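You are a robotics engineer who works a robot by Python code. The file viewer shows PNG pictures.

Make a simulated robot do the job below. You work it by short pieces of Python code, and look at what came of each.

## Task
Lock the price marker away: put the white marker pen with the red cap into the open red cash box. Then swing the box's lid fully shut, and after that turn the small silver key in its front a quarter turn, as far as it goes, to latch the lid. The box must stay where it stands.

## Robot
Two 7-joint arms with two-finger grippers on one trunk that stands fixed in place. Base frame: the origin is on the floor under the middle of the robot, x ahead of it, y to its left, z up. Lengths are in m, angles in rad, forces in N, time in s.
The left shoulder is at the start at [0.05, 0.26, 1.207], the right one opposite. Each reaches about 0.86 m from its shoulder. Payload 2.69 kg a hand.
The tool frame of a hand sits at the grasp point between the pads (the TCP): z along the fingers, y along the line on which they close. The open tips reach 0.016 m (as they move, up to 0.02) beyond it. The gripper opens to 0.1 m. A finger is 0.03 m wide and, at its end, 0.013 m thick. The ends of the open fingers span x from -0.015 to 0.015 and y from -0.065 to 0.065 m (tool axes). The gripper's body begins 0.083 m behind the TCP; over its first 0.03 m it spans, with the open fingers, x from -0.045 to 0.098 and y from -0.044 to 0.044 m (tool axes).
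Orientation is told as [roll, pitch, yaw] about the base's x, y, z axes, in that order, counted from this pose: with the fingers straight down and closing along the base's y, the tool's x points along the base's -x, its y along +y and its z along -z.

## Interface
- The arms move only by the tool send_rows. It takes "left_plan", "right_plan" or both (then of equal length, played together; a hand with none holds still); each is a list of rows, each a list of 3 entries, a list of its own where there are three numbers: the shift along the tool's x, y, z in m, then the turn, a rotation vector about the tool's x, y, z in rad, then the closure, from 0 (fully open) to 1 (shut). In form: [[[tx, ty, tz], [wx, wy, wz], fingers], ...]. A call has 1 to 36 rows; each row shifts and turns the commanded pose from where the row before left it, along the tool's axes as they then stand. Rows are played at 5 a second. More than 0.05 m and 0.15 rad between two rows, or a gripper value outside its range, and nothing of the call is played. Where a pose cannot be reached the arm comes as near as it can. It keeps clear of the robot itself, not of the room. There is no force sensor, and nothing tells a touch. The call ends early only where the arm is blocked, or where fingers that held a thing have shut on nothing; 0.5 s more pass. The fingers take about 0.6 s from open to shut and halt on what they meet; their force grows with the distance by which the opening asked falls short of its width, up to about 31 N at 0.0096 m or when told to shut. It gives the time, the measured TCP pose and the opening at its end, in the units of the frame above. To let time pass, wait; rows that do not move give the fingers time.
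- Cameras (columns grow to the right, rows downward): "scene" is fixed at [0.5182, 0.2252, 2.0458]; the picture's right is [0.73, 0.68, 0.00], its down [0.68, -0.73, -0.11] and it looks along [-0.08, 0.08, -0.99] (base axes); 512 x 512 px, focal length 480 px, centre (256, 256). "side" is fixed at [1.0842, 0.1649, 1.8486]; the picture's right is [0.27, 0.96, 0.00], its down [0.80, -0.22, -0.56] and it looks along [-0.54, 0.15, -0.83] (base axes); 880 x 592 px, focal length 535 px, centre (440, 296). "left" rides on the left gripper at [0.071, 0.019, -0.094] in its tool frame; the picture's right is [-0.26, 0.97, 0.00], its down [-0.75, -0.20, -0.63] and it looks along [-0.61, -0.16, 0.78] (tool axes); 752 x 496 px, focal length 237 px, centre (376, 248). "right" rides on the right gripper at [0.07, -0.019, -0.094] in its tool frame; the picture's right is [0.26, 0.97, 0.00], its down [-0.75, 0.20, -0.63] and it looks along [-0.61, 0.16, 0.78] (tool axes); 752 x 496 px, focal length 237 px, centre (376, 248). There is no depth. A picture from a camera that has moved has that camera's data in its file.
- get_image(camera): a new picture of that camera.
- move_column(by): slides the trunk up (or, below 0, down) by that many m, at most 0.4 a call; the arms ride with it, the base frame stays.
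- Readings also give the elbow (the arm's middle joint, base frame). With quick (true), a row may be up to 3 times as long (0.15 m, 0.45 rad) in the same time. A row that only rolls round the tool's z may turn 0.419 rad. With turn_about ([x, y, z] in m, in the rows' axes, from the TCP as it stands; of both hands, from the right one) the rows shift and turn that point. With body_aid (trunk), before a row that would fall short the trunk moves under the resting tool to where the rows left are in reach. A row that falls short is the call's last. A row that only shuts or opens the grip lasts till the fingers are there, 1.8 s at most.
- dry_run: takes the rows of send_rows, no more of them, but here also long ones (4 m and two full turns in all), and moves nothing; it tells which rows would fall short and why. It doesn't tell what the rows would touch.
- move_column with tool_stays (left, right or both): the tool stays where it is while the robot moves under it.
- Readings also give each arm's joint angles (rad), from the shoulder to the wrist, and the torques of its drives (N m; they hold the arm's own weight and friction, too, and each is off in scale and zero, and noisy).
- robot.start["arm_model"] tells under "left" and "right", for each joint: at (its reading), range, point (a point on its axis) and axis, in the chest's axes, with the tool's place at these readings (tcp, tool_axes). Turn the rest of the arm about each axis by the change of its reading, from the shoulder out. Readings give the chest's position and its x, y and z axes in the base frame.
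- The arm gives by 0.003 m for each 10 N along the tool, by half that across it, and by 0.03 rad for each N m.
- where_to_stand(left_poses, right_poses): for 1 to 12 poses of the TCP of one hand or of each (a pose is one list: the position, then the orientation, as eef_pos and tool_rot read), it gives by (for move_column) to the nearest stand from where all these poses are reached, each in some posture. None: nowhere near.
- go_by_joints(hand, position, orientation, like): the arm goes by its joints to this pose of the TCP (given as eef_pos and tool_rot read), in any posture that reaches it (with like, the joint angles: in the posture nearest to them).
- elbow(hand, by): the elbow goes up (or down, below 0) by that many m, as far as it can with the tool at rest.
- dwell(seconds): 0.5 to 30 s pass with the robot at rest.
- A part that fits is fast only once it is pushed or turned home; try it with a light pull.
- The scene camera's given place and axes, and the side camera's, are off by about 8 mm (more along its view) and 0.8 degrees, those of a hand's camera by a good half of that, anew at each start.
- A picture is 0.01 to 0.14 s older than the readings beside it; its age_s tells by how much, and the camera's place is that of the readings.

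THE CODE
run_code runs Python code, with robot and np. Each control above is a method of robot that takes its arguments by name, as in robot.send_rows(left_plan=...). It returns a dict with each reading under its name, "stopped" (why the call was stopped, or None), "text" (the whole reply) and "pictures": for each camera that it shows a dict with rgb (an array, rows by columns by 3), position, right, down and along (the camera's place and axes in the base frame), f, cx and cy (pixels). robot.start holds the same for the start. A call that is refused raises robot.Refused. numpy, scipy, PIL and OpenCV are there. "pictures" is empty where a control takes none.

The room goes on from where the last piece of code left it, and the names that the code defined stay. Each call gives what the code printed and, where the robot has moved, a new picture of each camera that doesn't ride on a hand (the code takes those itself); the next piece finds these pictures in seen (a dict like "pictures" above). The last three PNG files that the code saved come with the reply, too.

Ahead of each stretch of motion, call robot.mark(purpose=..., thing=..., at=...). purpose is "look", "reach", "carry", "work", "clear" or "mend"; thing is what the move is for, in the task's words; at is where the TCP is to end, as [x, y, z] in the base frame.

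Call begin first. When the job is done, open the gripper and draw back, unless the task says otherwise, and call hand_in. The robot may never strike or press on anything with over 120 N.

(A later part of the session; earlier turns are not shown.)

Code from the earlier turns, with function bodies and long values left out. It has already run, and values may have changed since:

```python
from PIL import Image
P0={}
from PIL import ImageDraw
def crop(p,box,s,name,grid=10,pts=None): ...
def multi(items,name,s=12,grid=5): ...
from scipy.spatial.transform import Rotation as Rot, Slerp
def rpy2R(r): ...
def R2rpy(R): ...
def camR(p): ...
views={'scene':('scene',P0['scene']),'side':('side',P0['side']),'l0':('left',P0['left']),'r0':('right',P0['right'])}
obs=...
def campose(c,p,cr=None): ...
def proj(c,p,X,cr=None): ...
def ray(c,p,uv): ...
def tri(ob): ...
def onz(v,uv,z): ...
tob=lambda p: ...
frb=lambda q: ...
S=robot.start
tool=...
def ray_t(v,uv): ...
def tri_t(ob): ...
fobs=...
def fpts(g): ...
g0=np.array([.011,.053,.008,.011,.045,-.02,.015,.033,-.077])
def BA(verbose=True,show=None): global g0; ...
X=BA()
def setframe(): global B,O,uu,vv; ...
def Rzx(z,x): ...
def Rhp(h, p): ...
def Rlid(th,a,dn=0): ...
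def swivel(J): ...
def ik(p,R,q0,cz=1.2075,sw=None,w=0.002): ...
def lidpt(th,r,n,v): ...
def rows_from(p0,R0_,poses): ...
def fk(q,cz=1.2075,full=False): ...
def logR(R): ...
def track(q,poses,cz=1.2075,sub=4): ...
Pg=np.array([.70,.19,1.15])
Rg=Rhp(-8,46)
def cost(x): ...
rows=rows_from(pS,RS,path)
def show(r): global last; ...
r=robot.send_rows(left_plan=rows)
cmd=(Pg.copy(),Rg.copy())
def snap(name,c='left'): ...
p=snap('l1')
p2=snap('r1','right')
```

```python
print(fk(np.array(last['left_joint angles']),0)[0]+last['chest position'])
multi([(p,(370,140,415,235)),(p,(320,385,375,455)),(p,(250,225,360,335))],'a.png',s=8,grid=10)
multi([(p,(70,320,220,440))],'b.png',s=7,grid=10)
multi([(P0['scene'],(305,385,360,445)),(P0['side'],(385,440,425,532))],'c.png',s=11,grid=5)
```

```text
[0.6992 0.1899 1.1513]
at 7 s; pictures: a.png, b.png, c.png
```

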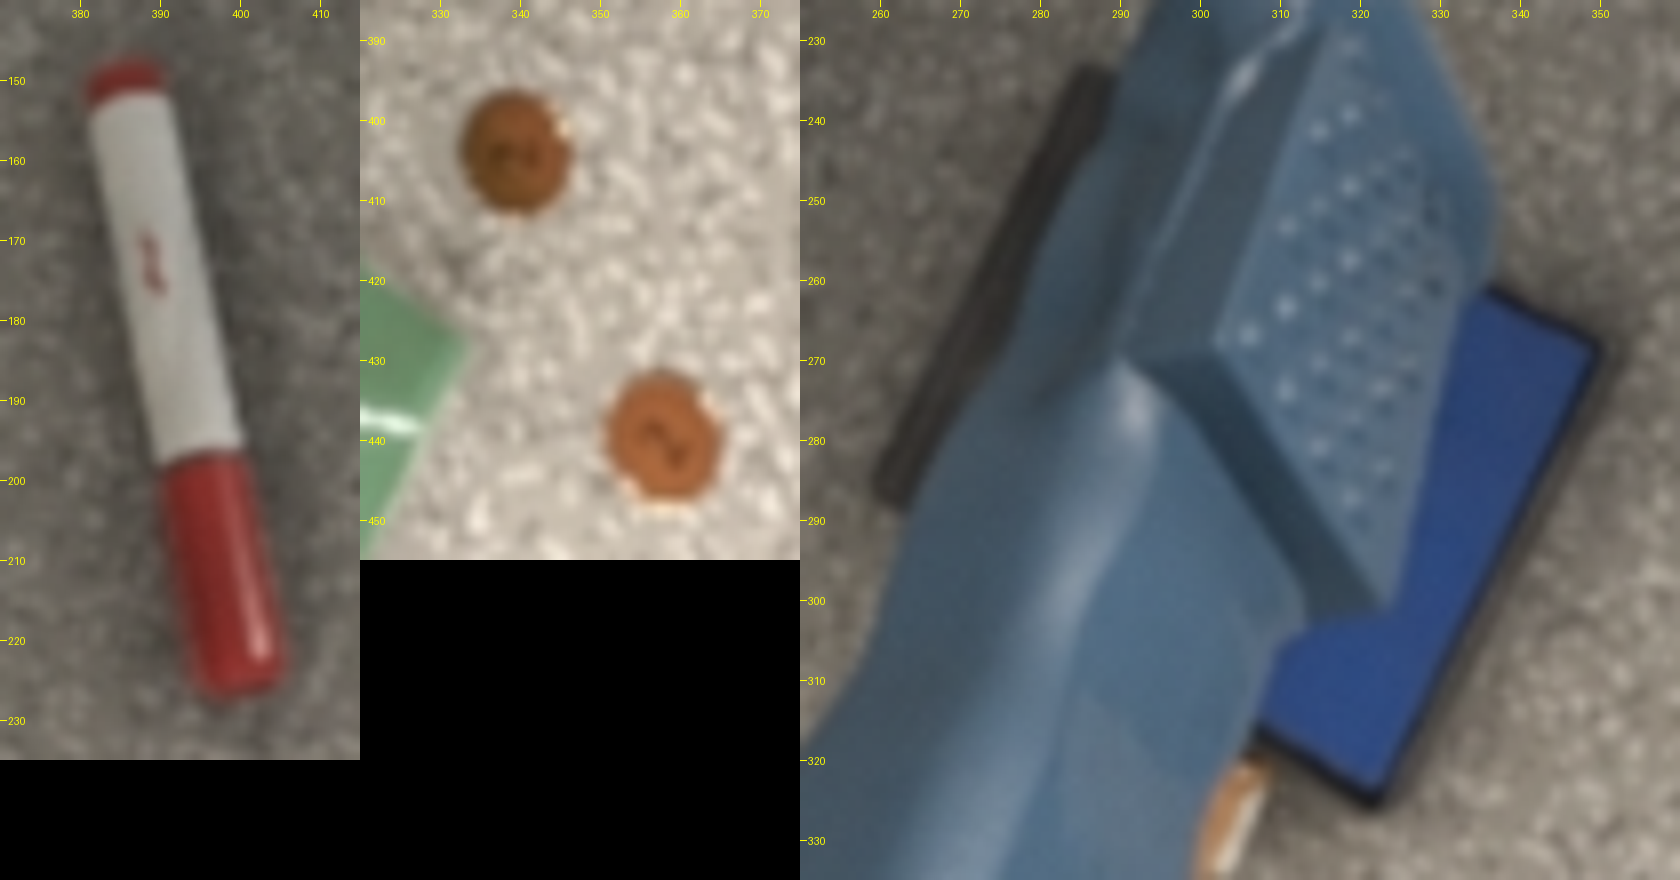

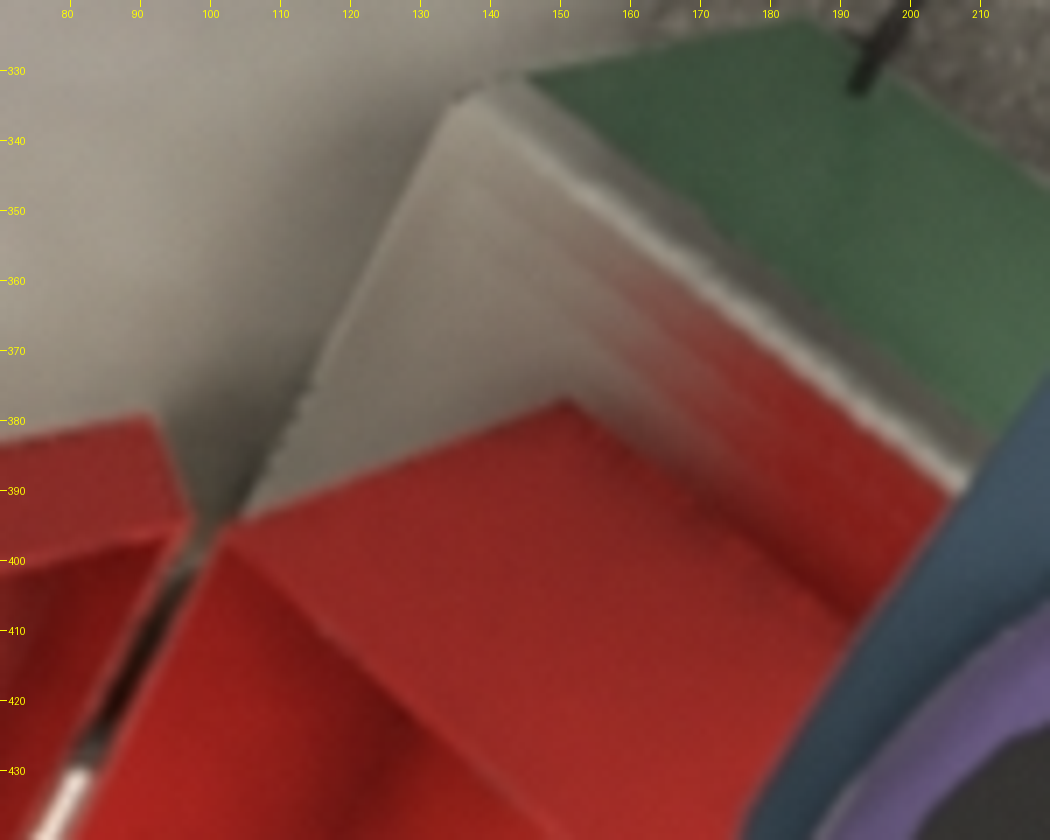

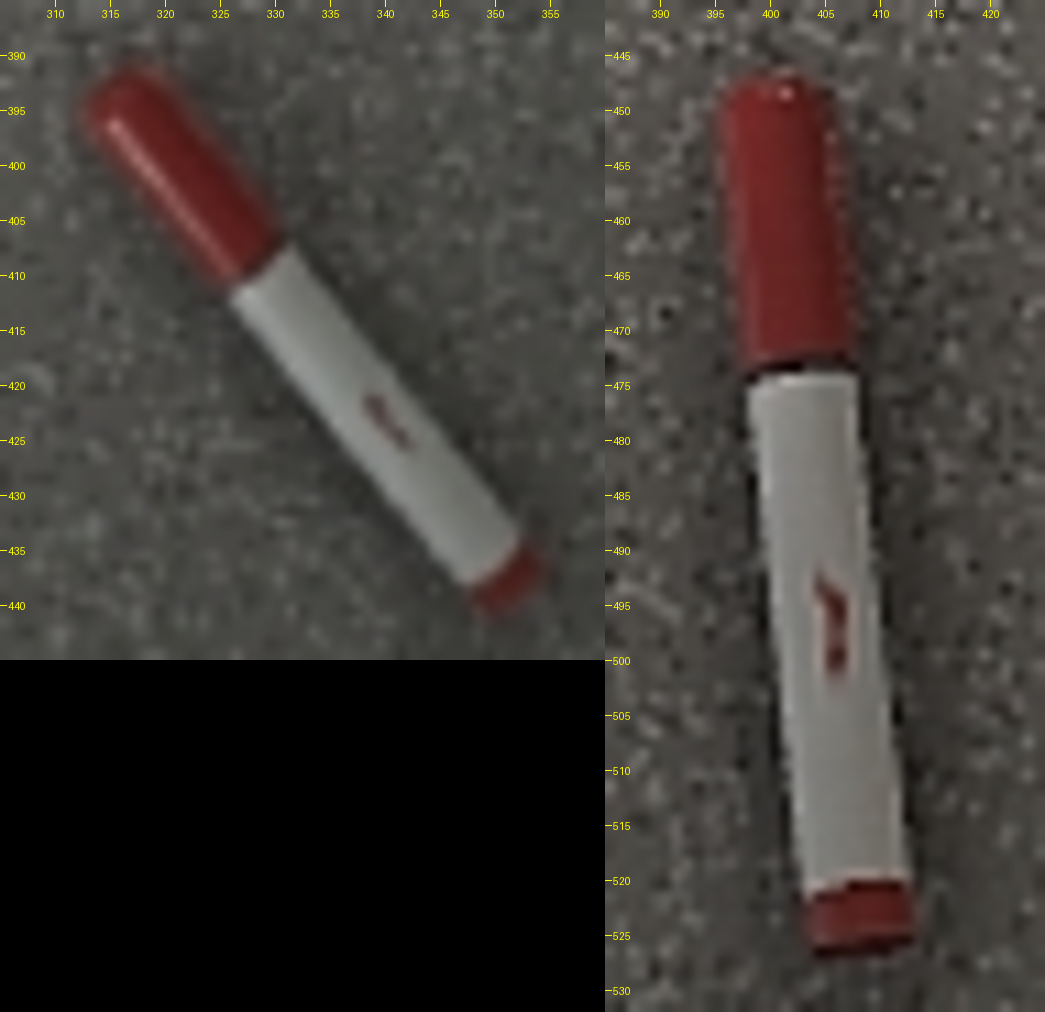

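```python
MNT={'left':(np.array([.071,.019,-.094]),tool['l0'][1].T@camR(P0['left'])),'right':(np.array([.070,-.019,-.094]),tool['r0'][1].T@camR(P0['right']))}
raw={}
def fuse(v,rd):
    c,p=views[v]; p=raw.setdefault(v,p); mo,mR=MNT[c]
    Rc=camR(p)@mR.T; Rs=[Rc,rpy2R(rd[c+'_tool_rot'])]; ps=[np.array(rd[c+'_eef_pos'])]
    if c=='left':
        a,b=fk(np.array(rd['left_joint angles']),0);CA=np.array(rd['chest axes']).T
        ps.append(CA@a+rd['chest position']);Rs.append(CA@b)
    R=Rot.from_matrix(np.array(Rs)).mean().as_matrix();ps.append(p['position']-R@mo)
    P=np.mean(ps,0);print(v,'spread',np.round((np.array(ps)-P)*1000,1).tolist(),[round(float(np.linalg.norm(logR(a.T@R))),4) for a in Rs])
    tool[v]=(P,R);M=R@mR;views[v]=(c,dict(p,position=P+R@mo,right=M[:,0],down=M[:,1],along=M[:,2]))
fuse('l0',S);fuse('r0',S);fuse('l1',last);views.pop('r1')
for n,uv in dict(coin1=(357.9,439.6),coin2=(339.5,404),BR=(101.7,396.3),mj=(395.2,196.6),inkA=(258.7,286.5),inkB=(285.6,232.8),inkC=(322.3,326.7),inkD=(351.3,268.3)).items(): obs[n]['l1']=uv
obs['BRb']=dict(l1=(151,376.8),side=(586,323.5))
obs['logo']=dict(l1=(389,173),scene=(340.3,423.4),side=(405.6,497))
obs['mj2']=dict(l1=(386,151.6),scene=(350.2,436.6),side=(407.8,520))
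obs.pop('mtail');obs.pop('mcap')
tool['side1']=tool['l1'];tool['side']=tool['l0']
_fp=fpts
def fpts(g):
    F=_fp(g);F['Q+']=(-g[6],g[7],g[8]);F['Q-']=(-g[6],-g[7],g[8]);return F
fobs['P+']['side1']=(354.8,300.7);fobs['P-']['side1']=(399.6,295.7)
fobs['Q-']=dict(side=(423.4,60.5));fobs['Q+']=dict(side=(466.2,53.8))
X=BA(show=['coin1','coin2','mj','mj2','logo','BR','BRb','FR','FL','inkA','inkB','inkC','inkD','kOL','kOR','LRL'])
F=fpts(g0)
for n,o in fobs.items():
    if n in F: print(n,{v:np.round(proj(*views[v],tool[v][0]+tool[v][1]@np.array(F[n]))-uv,1) for v,uv in o.items()})
for uv in [(362,357.8),(407.3,352.4),(362,363.6),(407.5,358)]:
    o,d=ray_t('side1',uv);print(o-d*o[0]/d[0],d)
```

```text
l0 spread [[0.7, 0.1, -0.9], [-0.5, -0.1, 0.2], [-0.2, 0.1, 0.7]] [0.0007, 0.0007, 0.0013]
r0 spread [[-0.3, 0.4, 1.1], [0.3, -0.4, -1.1]] [0.0, 0.0]
l1 spread [[0.8, 0.4, 0.3], [0.8, -0.5, -0.1], [-1.6, 0.1, -0.2]] [0.0021, 0.0007, 0.0025]
scene [ 0.0051  0.0005 -0.     -0.0049  0.0017 -0.0066]
side [ 0.0003  0.0011 -0.0023 -0.0064  0.0042  0.005 ]
left [-0.0011  0.0005  0.0092  0.0026 -0.0002 -0.0036]
right [ 0.0005  0.0016  0.0013 -0.0012 -0.0047  0.0031]
g [ 0.0101  0.0523  0.0079  0.0105  0.0437 -0.0206  0.0122  0.0325 -0.0751]
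coin1 [0.466  0.3535 0.8704] [-0.1277 -0.1484  0.8704] [0.0011 0.0009 0.0026] {'scene': 0.2, 'side': 0.1, 'l0': 0.1, 'r0': 0.1, 'l1': 0.1}
coin2 [0.5225 0.3677 0.8702] [-0.0776 -0.1781  0.8702] [0.0011 0.0009 0.0027] {'scene': 0.1, 'side': 0.2, 'l0': 0.1, 'r0': 0.1, 'l1': 0.2}
FL [0.3659 0.6351 1.0255] [-0.0003  0.122   1.0255] [0.0011 0.0014 0.0027] {'scene': 0.4, 'side': 0.3, 'l0': 0.2, 'r0': 0.3}
FR [0.5406 0.4589 1.0273] [-0.0005 -0.1261  1.0273] [0.0011 0.0009 0.0025] {'scene': 0.4, 'side': 0.5, 'l0': 0.2, 'r0': 0.4}
BR [0.6583 0.5765 1.0271] [ 0.1659 -0.1256  1.0271] [0.0013 0.0013 0.0023] {'scene': 0.3, 'side': 0.4, 'r0': 0.1, 'l1': 0.2}
LRL [0.5163 0.786  1.1909] [0.2127 0.1231 1.1909] [0.0013 0.0018 0.0024] {'scene': 0.0, 'side': 0.0, 'r0': 0.0}
mj [0.8103 0.1751 0.8849] [-0.009  -0.5175  0.8849] [0.0016 0.0009 0.0028] {'scene': 0.4, 'side': 0.2, 'l0': 0.5, 'r0': 0.6, 'l1': 0.4}
inkA [0.7469 0.4554 0.8768] [ 0.1435 -0.2739  0.8768] [0.0014 0.0012 0.0028] {'scene': 0.4, 'side': 0.5, 'l0': 0.4, 'r0': 0.6, 'l1': 0.3}
inkB [0.8233 0.3798 0.8755] [ 0.1444 -0.3814  0.8755] [0.0016 0.001  0.0028] {'scene': 0.1, 'side': 0.5, 'l0': 0.2, 'r0': 1.0, 'l1': 0.2}
inkC [0.6464 0.3559 0.8801] [ 0.002  -0.2738  0.8801] [0.0013 0.0009 0.0028] {'scene': 0.1, 'side': 0.4, 'l0': 0.3, 'r0': 1.3, 'l1': 0.7}
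inkD [0.7226 0.28   0.8815] [ 0.0026 -0.3813  0.8815] [0.0014 0.0008 0.0029] {'scene': 0.1, 'side': 0.3, 'l0': 0.3, 'r0': 0.9, 'l1': 0.5}
kOL [0.4198 0.5308 1.0067] [-0.0355  0.01    1.0067] [0.0011 0.0012 0.0026] {'scene': 0.2, 'side': 0.7, 'l0': 0.6, 'r0': 0.1}
kOR [0.4375 0.5129 1.0082] [-0.0356 -0.0152  1.0082] [0.0011 0.0011 0.0026] {'scene': 0.3, 'side': 0.3, 'l0': 0.2, 'r0': 0.3}
BRb [0.6587 0.577  0.9744] [ 0.1665 -0.1255  0.9744] [0.0014 0.0017 0.0026] {'l1': 0.2, 'side': 0.3}
logo [0.8512 0.171  0.8875] [ 0.0172 -0.5493  0.8875] [0.0016 0.0009 0.0029] {'l1': 0.1, 'scene': 0.1, 'side': 0.1}
mj2 [0.8884 0.1648 0.8874] [ 0.0391 -0.5799  0.8874] [0.0017 0.001  0.0029] {'l1': 0.3, 'scene': 0.1, 'side': 0.4}
A+ {'r0': array([0.5, 0.4]), 'l0': array([-0.3,  0.2])}
B+ {'r0': array([ 0.2, -0.5]), 'l0': array([-0.2,  0.9])}
C+ {'r0': array([0.1, 0. ]), 'l0': array([-0.3, -0.2])}
A- {'l0': array([ 0.4, -0.2]), 'r0': array([-0.2, -0.4])}
B- {'l0': array([-0.4, -0.8]), 'r0': array([-0.4,  0.4])}
C- {'l0': array([0.1, 0.3]), 'r0': array([-0. , -0.2])}
P+ {'r0': array([-0.2,  0.3]), 'l0': array([ 1. , -0.7]), 'side1': array([ 0., -0.])}
P- {'r0': array([0.4, 0. ]), 'l0': array([0.6, 0.8]), 'side1': array([ 0.6, -0.6])}
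Q- {'side': array([0.6, 0.5])}
Q+ {'side': array([-0.4,  0.3])}
[0.     0.0346 0.0134] [-0.9585  0.0791  0.2738]
[ 0.     -0.0327  0.0142] [-0.9613 -0.0045  0.2756]
[0.     0.0358 0.0222] [-0.9555  0.0803  0.2839]
[ 0.     -0.032   0.0228] [-0.9584 -0.0036  0.2855]
at 7 s; pictures: none, as the robot has not moved
```

```python
from scipy.spatial import ConvexHull
sph=np.random.RandomState(0).randn(1500,3);sph/=np.linalg.norm(sph,axis=1)[:,None]
def tipsil(v,y,z,rho=.0078):
    out=[]
    for s in(1,-1):
        Pts=np.vstack([sph*rho+[sx*(.015-rho),s*y,z-rho] for sx in(1,-1)])
        uv=proj(*views[v],tool[v][0]+Pts@tool[v][1].T);out+=list(uv[ConvexHull(uv).vertices][::2])
    return out
def multi(items,name,s=12,grid=5):
    ims=[]
    for it in items:
        crop(it[0],it[1],s,'/tmp/t.bmp',grid=grid,pts=it[2] if len(it)>2 else None); ims.append(Image.open('/tmp/t.bmp').copy())
    W=sum(i.width for i in ims);H=max(i.height for i in ims)
    o=Image.new('RGB',(W,H));x=0
    for i in ims: o.paste(i,(x,0));x+=i.width
    o.save(name)
a=tipsil('l0',.0575,.016);b=tipsil('l1',.0328,.0198)
multi([(P0['left'],(235,215,305,285),a),(P0['left'],(470,160,540,235),a)],'a.png',s=9,grid=10)
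multi([(p,(280,200,350,275),b),(p,(415,170,485,245),b)],'b.png',s=9,grid=10)
views['sideR']=views['side'];tool['sideR']=tool['r0']
multi([(views['side1'][1],(350,335,420,370),tipsil('side1',.0328,.0198))],'/tmp/1.bmp',s=14)
multi([(P0['side'],(395,85,490,120),tipsil('side',.0575,.016))],'/tmp/2.bmp',s=14)
multi([(P0['side'],(160,45,265,85),tipsil('sideR',.0575,.016))],'/tmp/3.bmp',s=13)
o=Image.new('RGB',(1365,1500));[o.paste(Image.open(f'/tmp/{i+1}.bmp'),(0,490*i)) for i in range(3)];o.save('c.png')
```

```text
at 7 s; pictures: a.png, b.png, c.png
```

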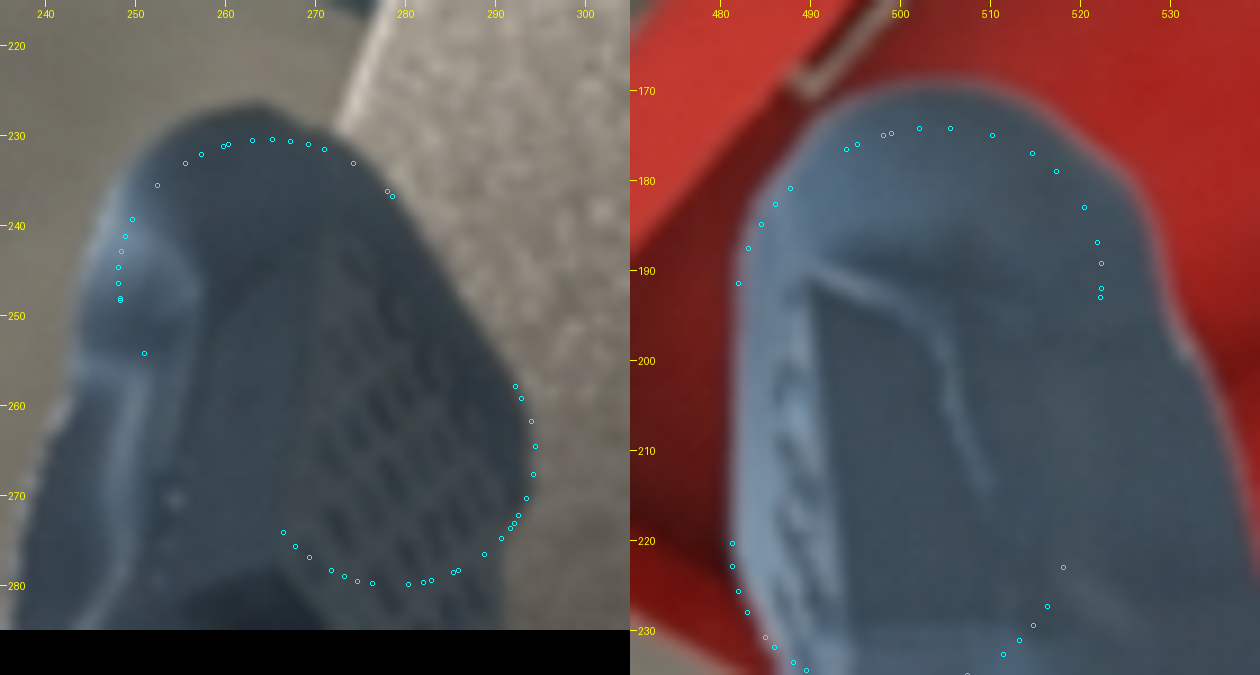

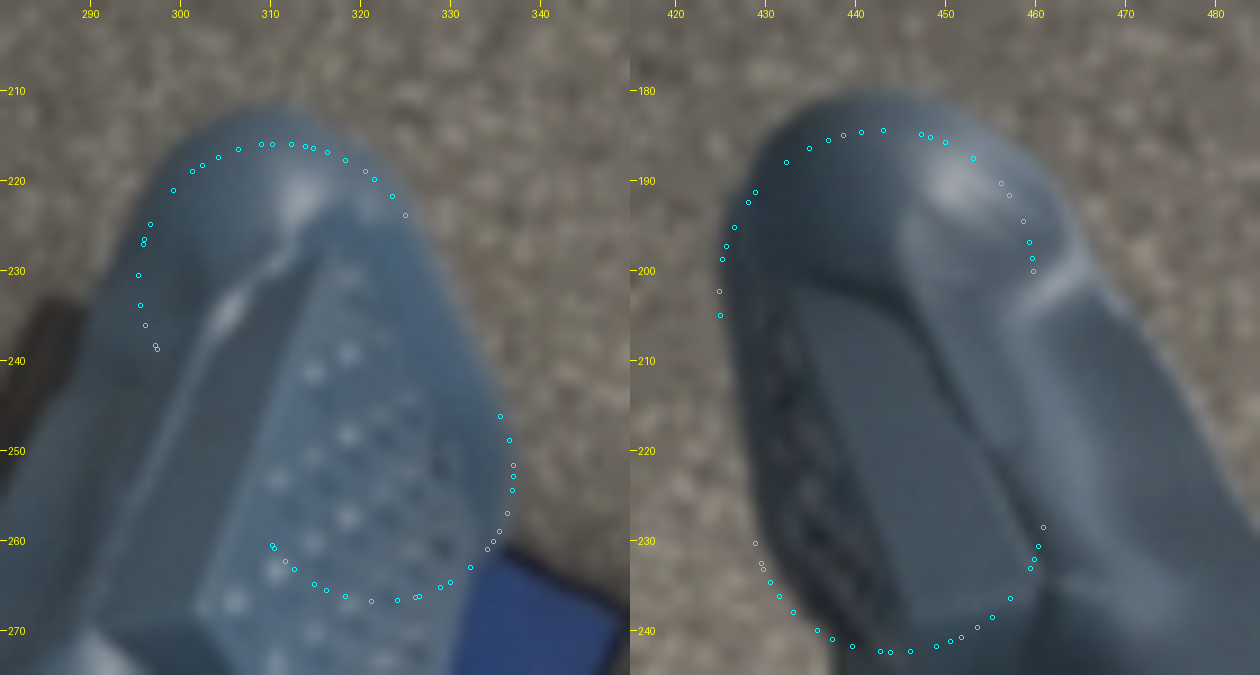

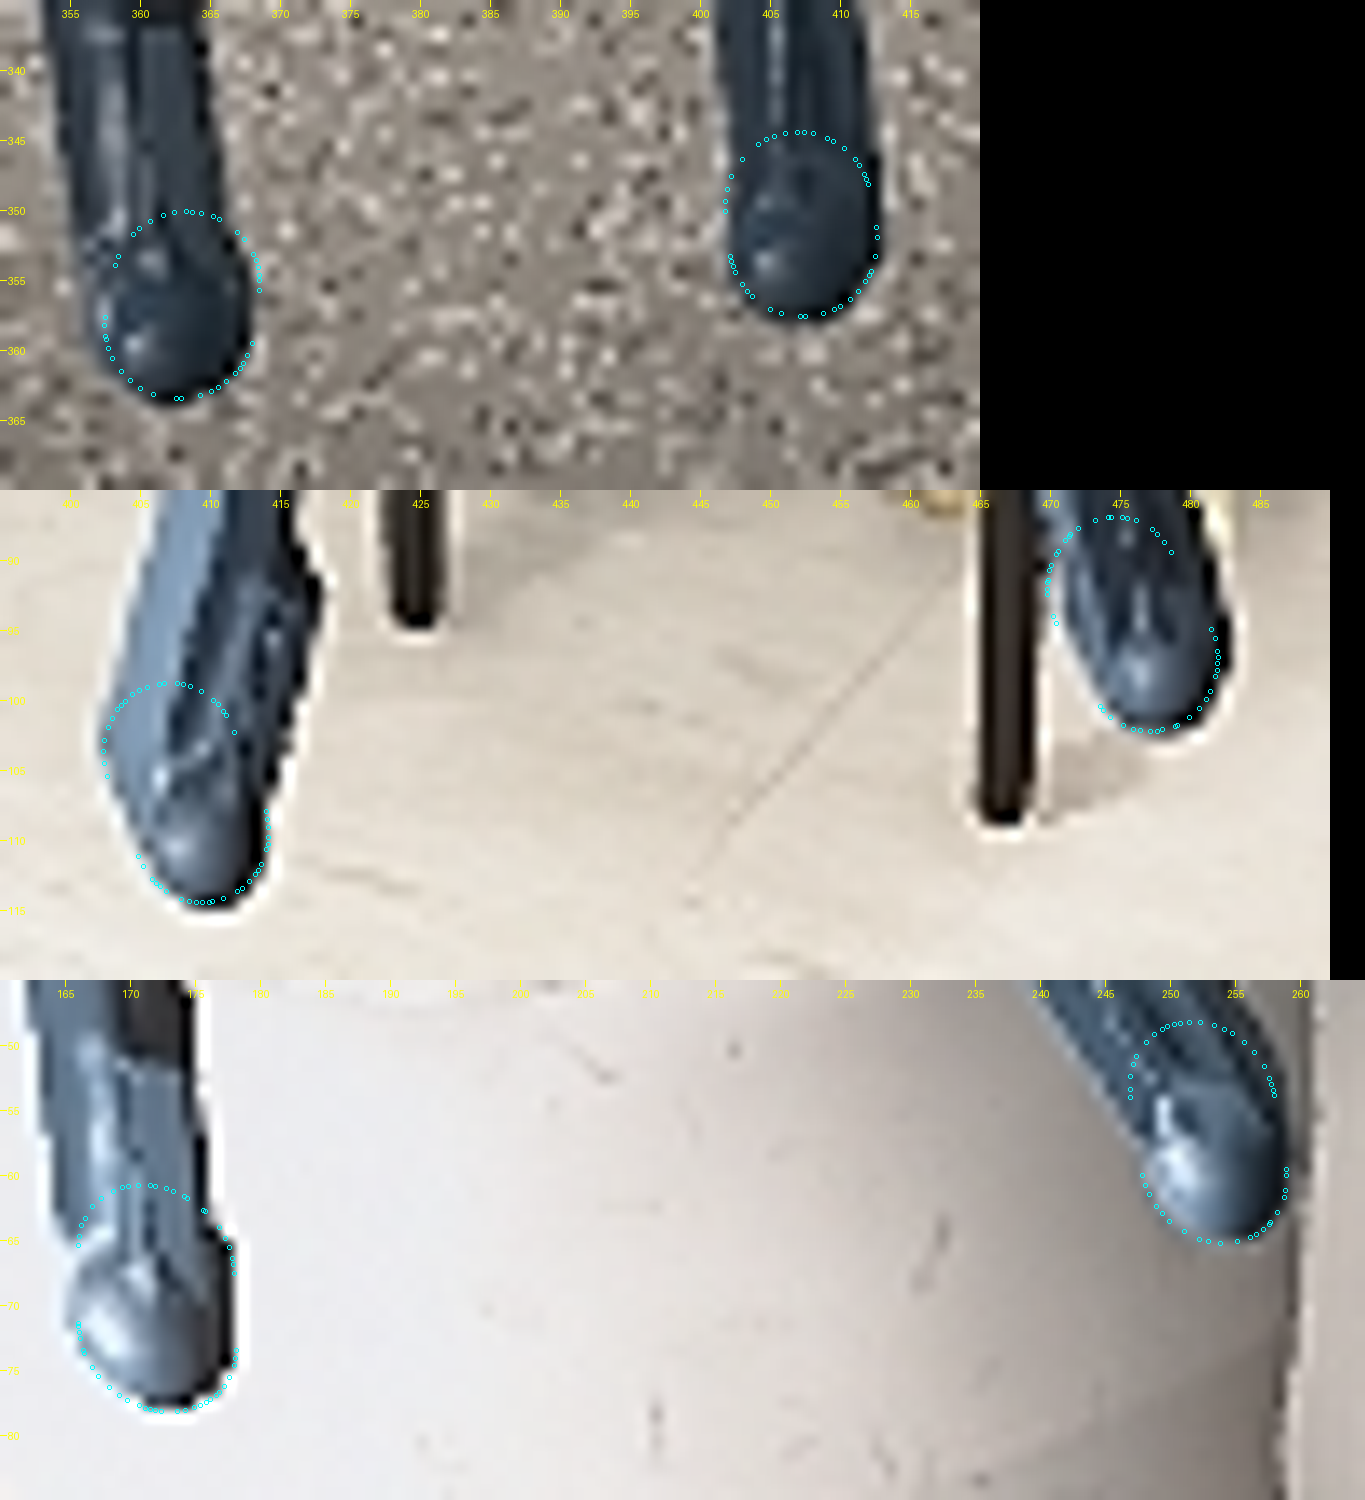

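```python
setframe()
robot.mark(purpose='reach',thing='white marker pen with the red cap',at=[0.8225,0.1735,0.892])
r=robot.move_column(by=-0.10);show(r)
p=snap('l2');fuse('l2',last);Image.fromarray(p['rgb']).save('a.png')
def patches(v,names,name,h=14,s=10):
    c,p=views[v];items=[]
    for n in names:
        uv=proj(c,p,X[n])
        if 0<uv[0]<p['rgb'].shape[1] and 0<uv[1]<p['rgb'].shape[0]:
            print(n,np.round(uv,1));u,w=int(uv[0]),int(uv[1]);items.append((n,(u-h,w-h,u+h,w+h),[uv]))
    k=5;o=Image.new('RGB',(k*2*h*s,((len(items)-1)//k+1)*2*h*s))
    for i,(n,b,pt) in enumerate(items):
        crop(p,b,s,'/tmp/t.bmp',grid=5,pts=pt);im=Image.open('/tmp/t.bmp').copy();ImageDraw.Draw(im).text((2*h*s-60,2*h*s-15),n,fill=(0,255,0));o.paste(im,(i%k*2*h*s,i//k*2*h*s))
    o.save(name)
patches('l2',list(X),'b.png')
```

```text
stopped None t 9.1
left_eef_pos [0.6971, 0.1904, 1.0528]
left_tool_rot [0.001, 0.802, 3.007]
left_finger_gap 0.0494
left_joint angles [1.861, 0.609, -1.747, 1.456, -1.911, 1.0, 0.859]
left_joint torques [17.86, -1.65, 7.58, -1.36, -0.54, -0.52, 0.08]
left_elbow [0.3218, 0.4338, 1.1817]
chest position [-0.0014, -0.0005, 1.1063]
right_eef_pos [0.304, 0.0439, 1.2998]
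box frame [-0.0784 -0.4249  1.0528] | extra []
l2 spread [[0.4, 0.2, 0.5], [-0.2, -0.8, 0.2], [-0.1, 0.6, -0.7]] [0.0027, 0.0016, 0.0021]
coin2 [310.9 447. ]
mj [384.9 170. ]
inkA [209.3 289.3]
inkB [245.  219.7]
inkC [289.7 343.4]
inkD [328.  265.5]
plFR [174.5 494.3]
BRb [ 37.7 418.9]
logo [377.4 138.7]
mj2 [373.1 111.3]
at 9 s; pictures: scene, side, a.png, b.png
```

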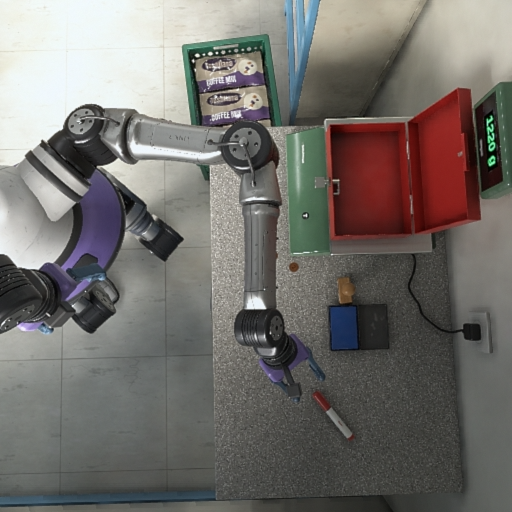

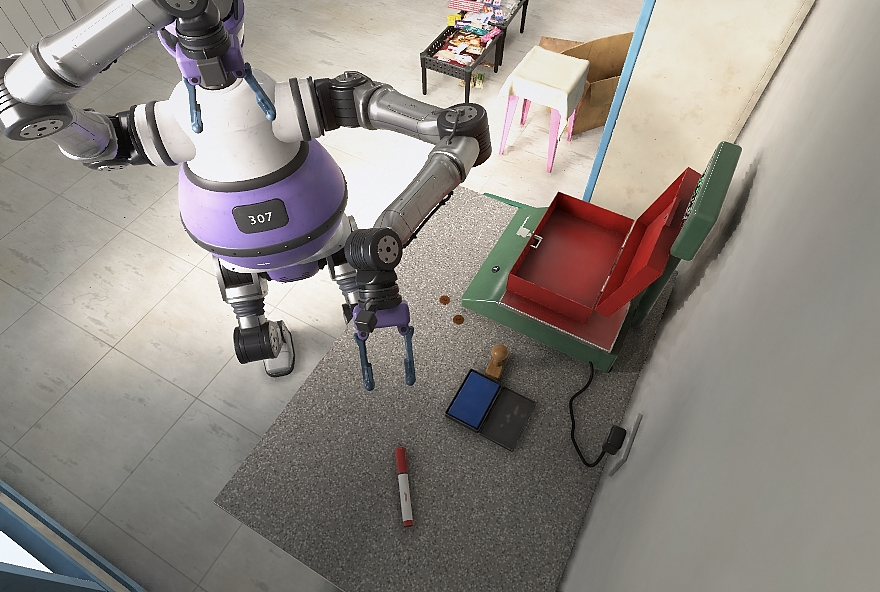

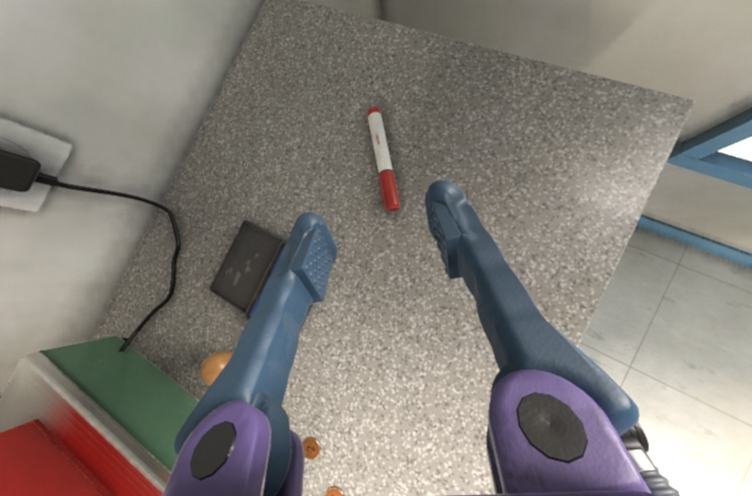

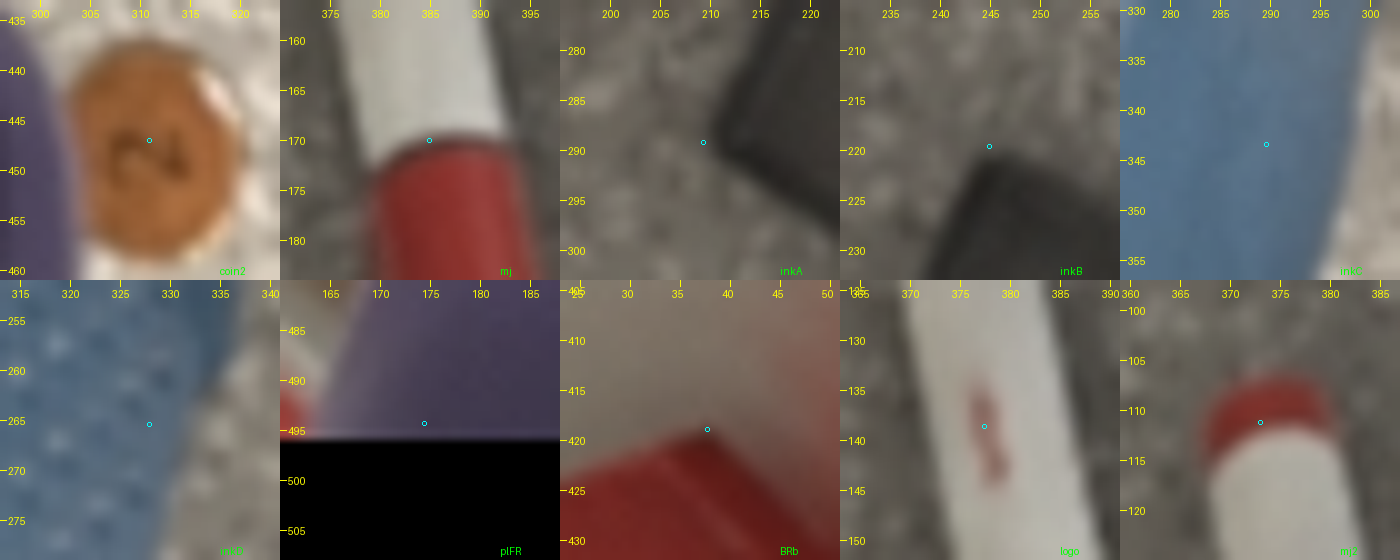

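```python
from scipy.spatial.transform import RotationSpline
from scipy.interpolate import PchipInterpolator
def smooth(wps,vmax=.03,wmax=.11,ease=.25,nmin=3):
    P=np.array([w[0] for w in wps]);Rs=Rot.from_matrix(np.array([w[1] for w in wps]));G=np.array([w[2] for w in wps])
    vm=np.broadcast_to(vmax,len(wps)-1)
    d=[max(np.linalg.norm(P[i+1]-P[i])/vm[i],(Rs[i].inv()*Rs[i+1]).magnitude()/wmax,1e-3) for i in range(len(wps)-1)]
    T=np.concatenate([[0],np.cumsum(d)]);fp=PchipInterpolator(T,P);fr=RotationSpline(T,Rs) if False else Slerp(T,Rs)
    n=max(nmin,int(np.ceil(T[-1]))+2);w=np.ones(n)
    if n>=5: w[[0,-1]]=.35;w[[1,-2]]=.7
    else: w[[0,-1]]=.6
    ts=np.minimum(np.cumsum(w)/w.sum()*T[-1],T[-1])
    return [(fp(t),fr(t).as_matrix(),float(np.interp(t,T,G))) for t in ts]
def play(path,dry=False,**kw):
    global cmd
    rows=rows_from(cmd[0],cmd[1],path)
    d=robot.dry_run(left_plan=rows)['text'];print(len(rows),'rows',round(max(np.linalg.norm(r[0]) for r in rows),3),round(max(np.linalg.norm(r[1]) for r in rows),3),d)
    if dry or 'every row' not in d: return False
    r=robot.send_rows(left_plan=rows,**kw);show(r);cmd=(np.array(path[-1][0]),path[-1][1]);print('cmd',cmd[0],R2rpy(cmd[1]));return True
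for n,uv in dict(coin2=(311.2,448),inkA=(210,289.9),inkB=(245.2,220.2),BRb=(37.5,418.9),logo=(377.8,139.7),mj2=(373.4,112.2)).items(): obs[n]['l2']=uv
X=BA(show=['coin1','coin2','mj','mj2','logo'])
cmd=(tool['l2'][0].copy(),tool['l2'][1].copy())
Rp=Rhp(-7.5,46);Pp=np.array([.8215,.1737,.892])
play(smooth([(*cmd,.5),(np.array([.785,.1785,.965]),Rp,.5),(Pp+[-.006,0.0008,.022],Rp,.55)],vmax=[.03,.02]))
p=snap('l3');fuse('l3',last);print(tool['l3'][0],R2rpy(tool['l3'][1]));Image.fromarray(p['rgb']).save('a.png')
patches('l3',list(X),'b.png',h=20,s=7)
```

```text
scene [ 0.0052  0.0006  0.     -0.0047  0.0014 -0.0065]
side [ 0.0004  0.0015 -0.0022 -0.0059  0.004   0.0051]
left [-0.001   0.0005  0.0092  0.003  -0.0003 -0.0036]
right [ 0.0005  0.0015  0.0013 -0.0008 -0.0046  0.0032]
g [ 0.0101  0.0523  0.008   0.0105  0.0437 -0.0205  0.0122  0.0326 -0.075 ]
coin1 [0.4657 0.3535 0.8702] [-0.1275 -0.1461  0.8702] [0.0011 0.0009 0.0025] {'scene': 0.2, 'side': 0.1, 'l0': 0.1, 'r0': 0.1, 'l1': 0.1}
coin2 [0.5222 0.3676 0.8702] [-0.0775 -0.1758  0.8702] [0.0011 0.0008 0.0024] {'scene': 0.1, 'side': 0.3, 'l0': 0.1, 'r0': 0.1, 'l1': 0.0, 'l2': 0.2}
mj [0.8101 0.1751 0.8846] [-0.009  -0.5154  0.8846] [0.0015 0.0008 0.0026] {'scene': 0.4, 'side': 0.2, 'l0': 0.5, 'r0': 0.5, 'l1': 0.4}
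logo [0.851  0.171  0.8867] [ 0.017  -0.5471  0.8867] [0.0016 0.0007 0.0025] {'l1': 0.2, 'scene': 0.1, 'side': 0.2, 'l2': 0.1}
mj2 [0.8883 0.1647 0.8868] [ 0.039  -0.5778  0.8868] [0.0016 0.0008 0.0025] {'l1': 0.4, 'scene': 0.0, 'side': 0.4, 'l2': 0.1}
10 rows 0.029 0.001 every row is in reach
stopped None t 11.5
left_eef_pos [0.818, 0.1745, 0.9129]
left_tool_rot [-0.002, 0.806, 3.001]
left_finger_gap 0.0456
left_joint angles [1.534, 0.227, -1.71, 0.675, -1.826, 0.7, 0.487]
left_joint torques [22.11, -0.44, 4.86, -0.21, -0.19, -0.7, 0.11]
left_elbow [0.3788, 0.3133, 1.0883]
chest position [-0.0012, -0.0004, 1.1063]
right_eef_pos [0.3048, 0.0429, 1.2996]
box frame [-0.0039 -0.5214  0.9129] | extra [("left joints allow a turn about the tool's z of", [3.491, -2.618])]
cmd [0.8155 0.1745 0.914 ] [0.     0.8029 3.0107]
l3 spread [[1.4, -1.2, 0.3], [-0.1, 0.1, 0.3], [-1.4, 1.1, -0.5]] [0.0028, 0.0023, 0.0016]
[0.8166 0.1757 0.9126] [-0.0037  0.8049  3.0013]
mj [390.8 260.2]
inkA [ 59.5 466.5]
inkB [127.9 333.3]
inkD [271.6 458.2]
logo [375.  192.6]
mj2 [366.  134.4]
at 12 s; pictures: scene, side, a.png, b.png
```

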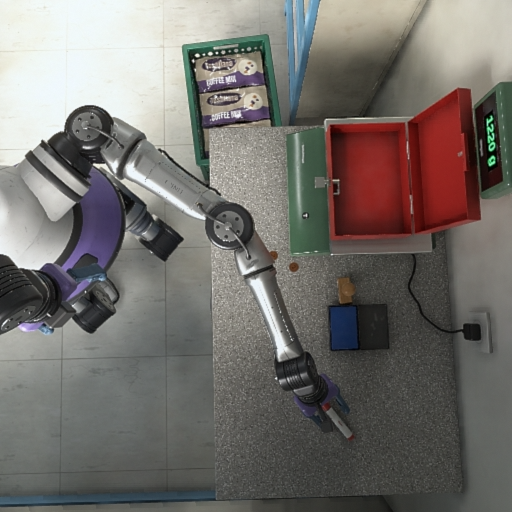

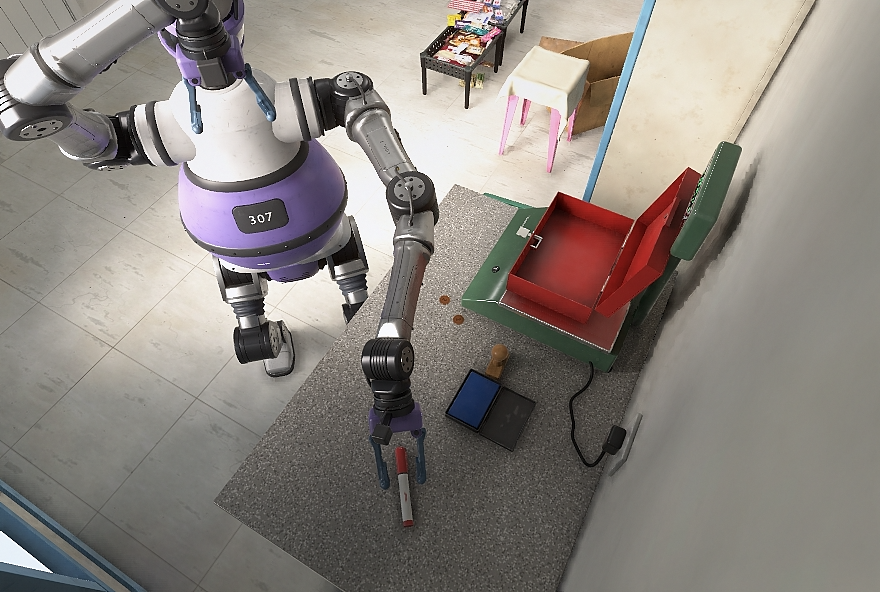

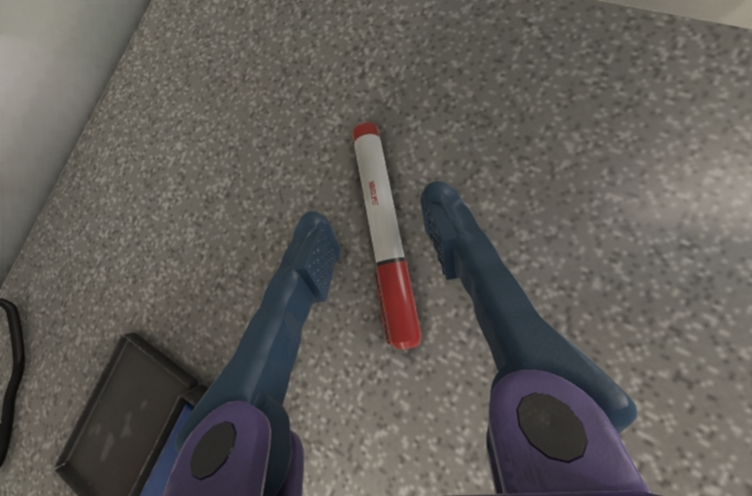

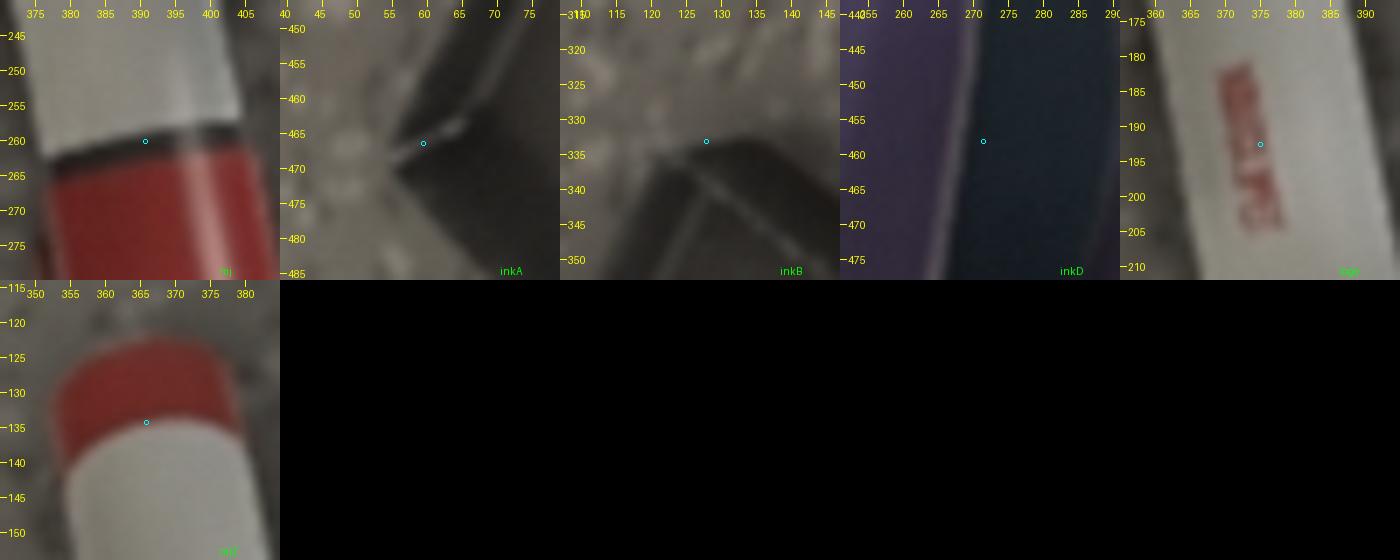

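```python
a=onz('l3',(389.8,258),.878);b=onz('l3',(367.6,141),.878);print(a,b)
tx=.822;ty=a[1]+(b[1]-a[1])*(tx-a[0])/(b[0]-a[0])
d=np.array([tx,ty,.8914])-tool['l3'][0];print(d)
assert abs(d[1])<.005
path=[(cmd[0]+d*f,cmd[1],g) for f,g in ((.3,.58),(.62,.62),(.87,.65),(1,.65),(1,1))]
play(path)
p=snap('l4');fuse('l4',last);print(tool['l4'][0]);Image.fromarray(p['rgb']).save('a.png')
crop(snap('s4','side'),(355,400,455,540),6,'b.png');views.pop('s4');
```

```text
[0.8123 0.1759 0.878 ] [0.8895 0.1653 0.878 ]
[ 0.0054 -0.0011 -0.0212]
5 rows 0.007 0.0 every row is in reach
stopped None t 13.3
left_eef_pos [0.8221, 0.1729, 0.892]
left_tool_rot [0.0, 0.802, 3.01]
left_finger_gap 0.017
left_joint angles [1.492, 0.178, -1.703, 0.585, -1.815, 0.667, 0.452]
left_joint torques [22.19, -0.17, 4.73, -0.78, -0.1, -0.67, 0.04]
left_elbow [0.3796, 0.296, 1.079]
chest position [-0.0012, -0.0004, 1.1063]
right_eef_pos [0.3048, 0.0429, 1.2996]
box frame [-0.0021 -0.5254  0.892 ] | extra [("left joints allow a turn about the tool's z of", [3.316, -2.618])]
cmd [0.8209 0.1734 0.8928] [0.     0.8029 3.0107]
l4 spread [[0.5, 0.1, 0.7], [-0.4, -0.4, -0.6], [-0.1, 0.3, -0.1]] [0.0018, 0.0018, 0.0011]
[0.8216 0.1728 0.8913]
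at 13 s; pictures: scene, side, a.png, b.png
```

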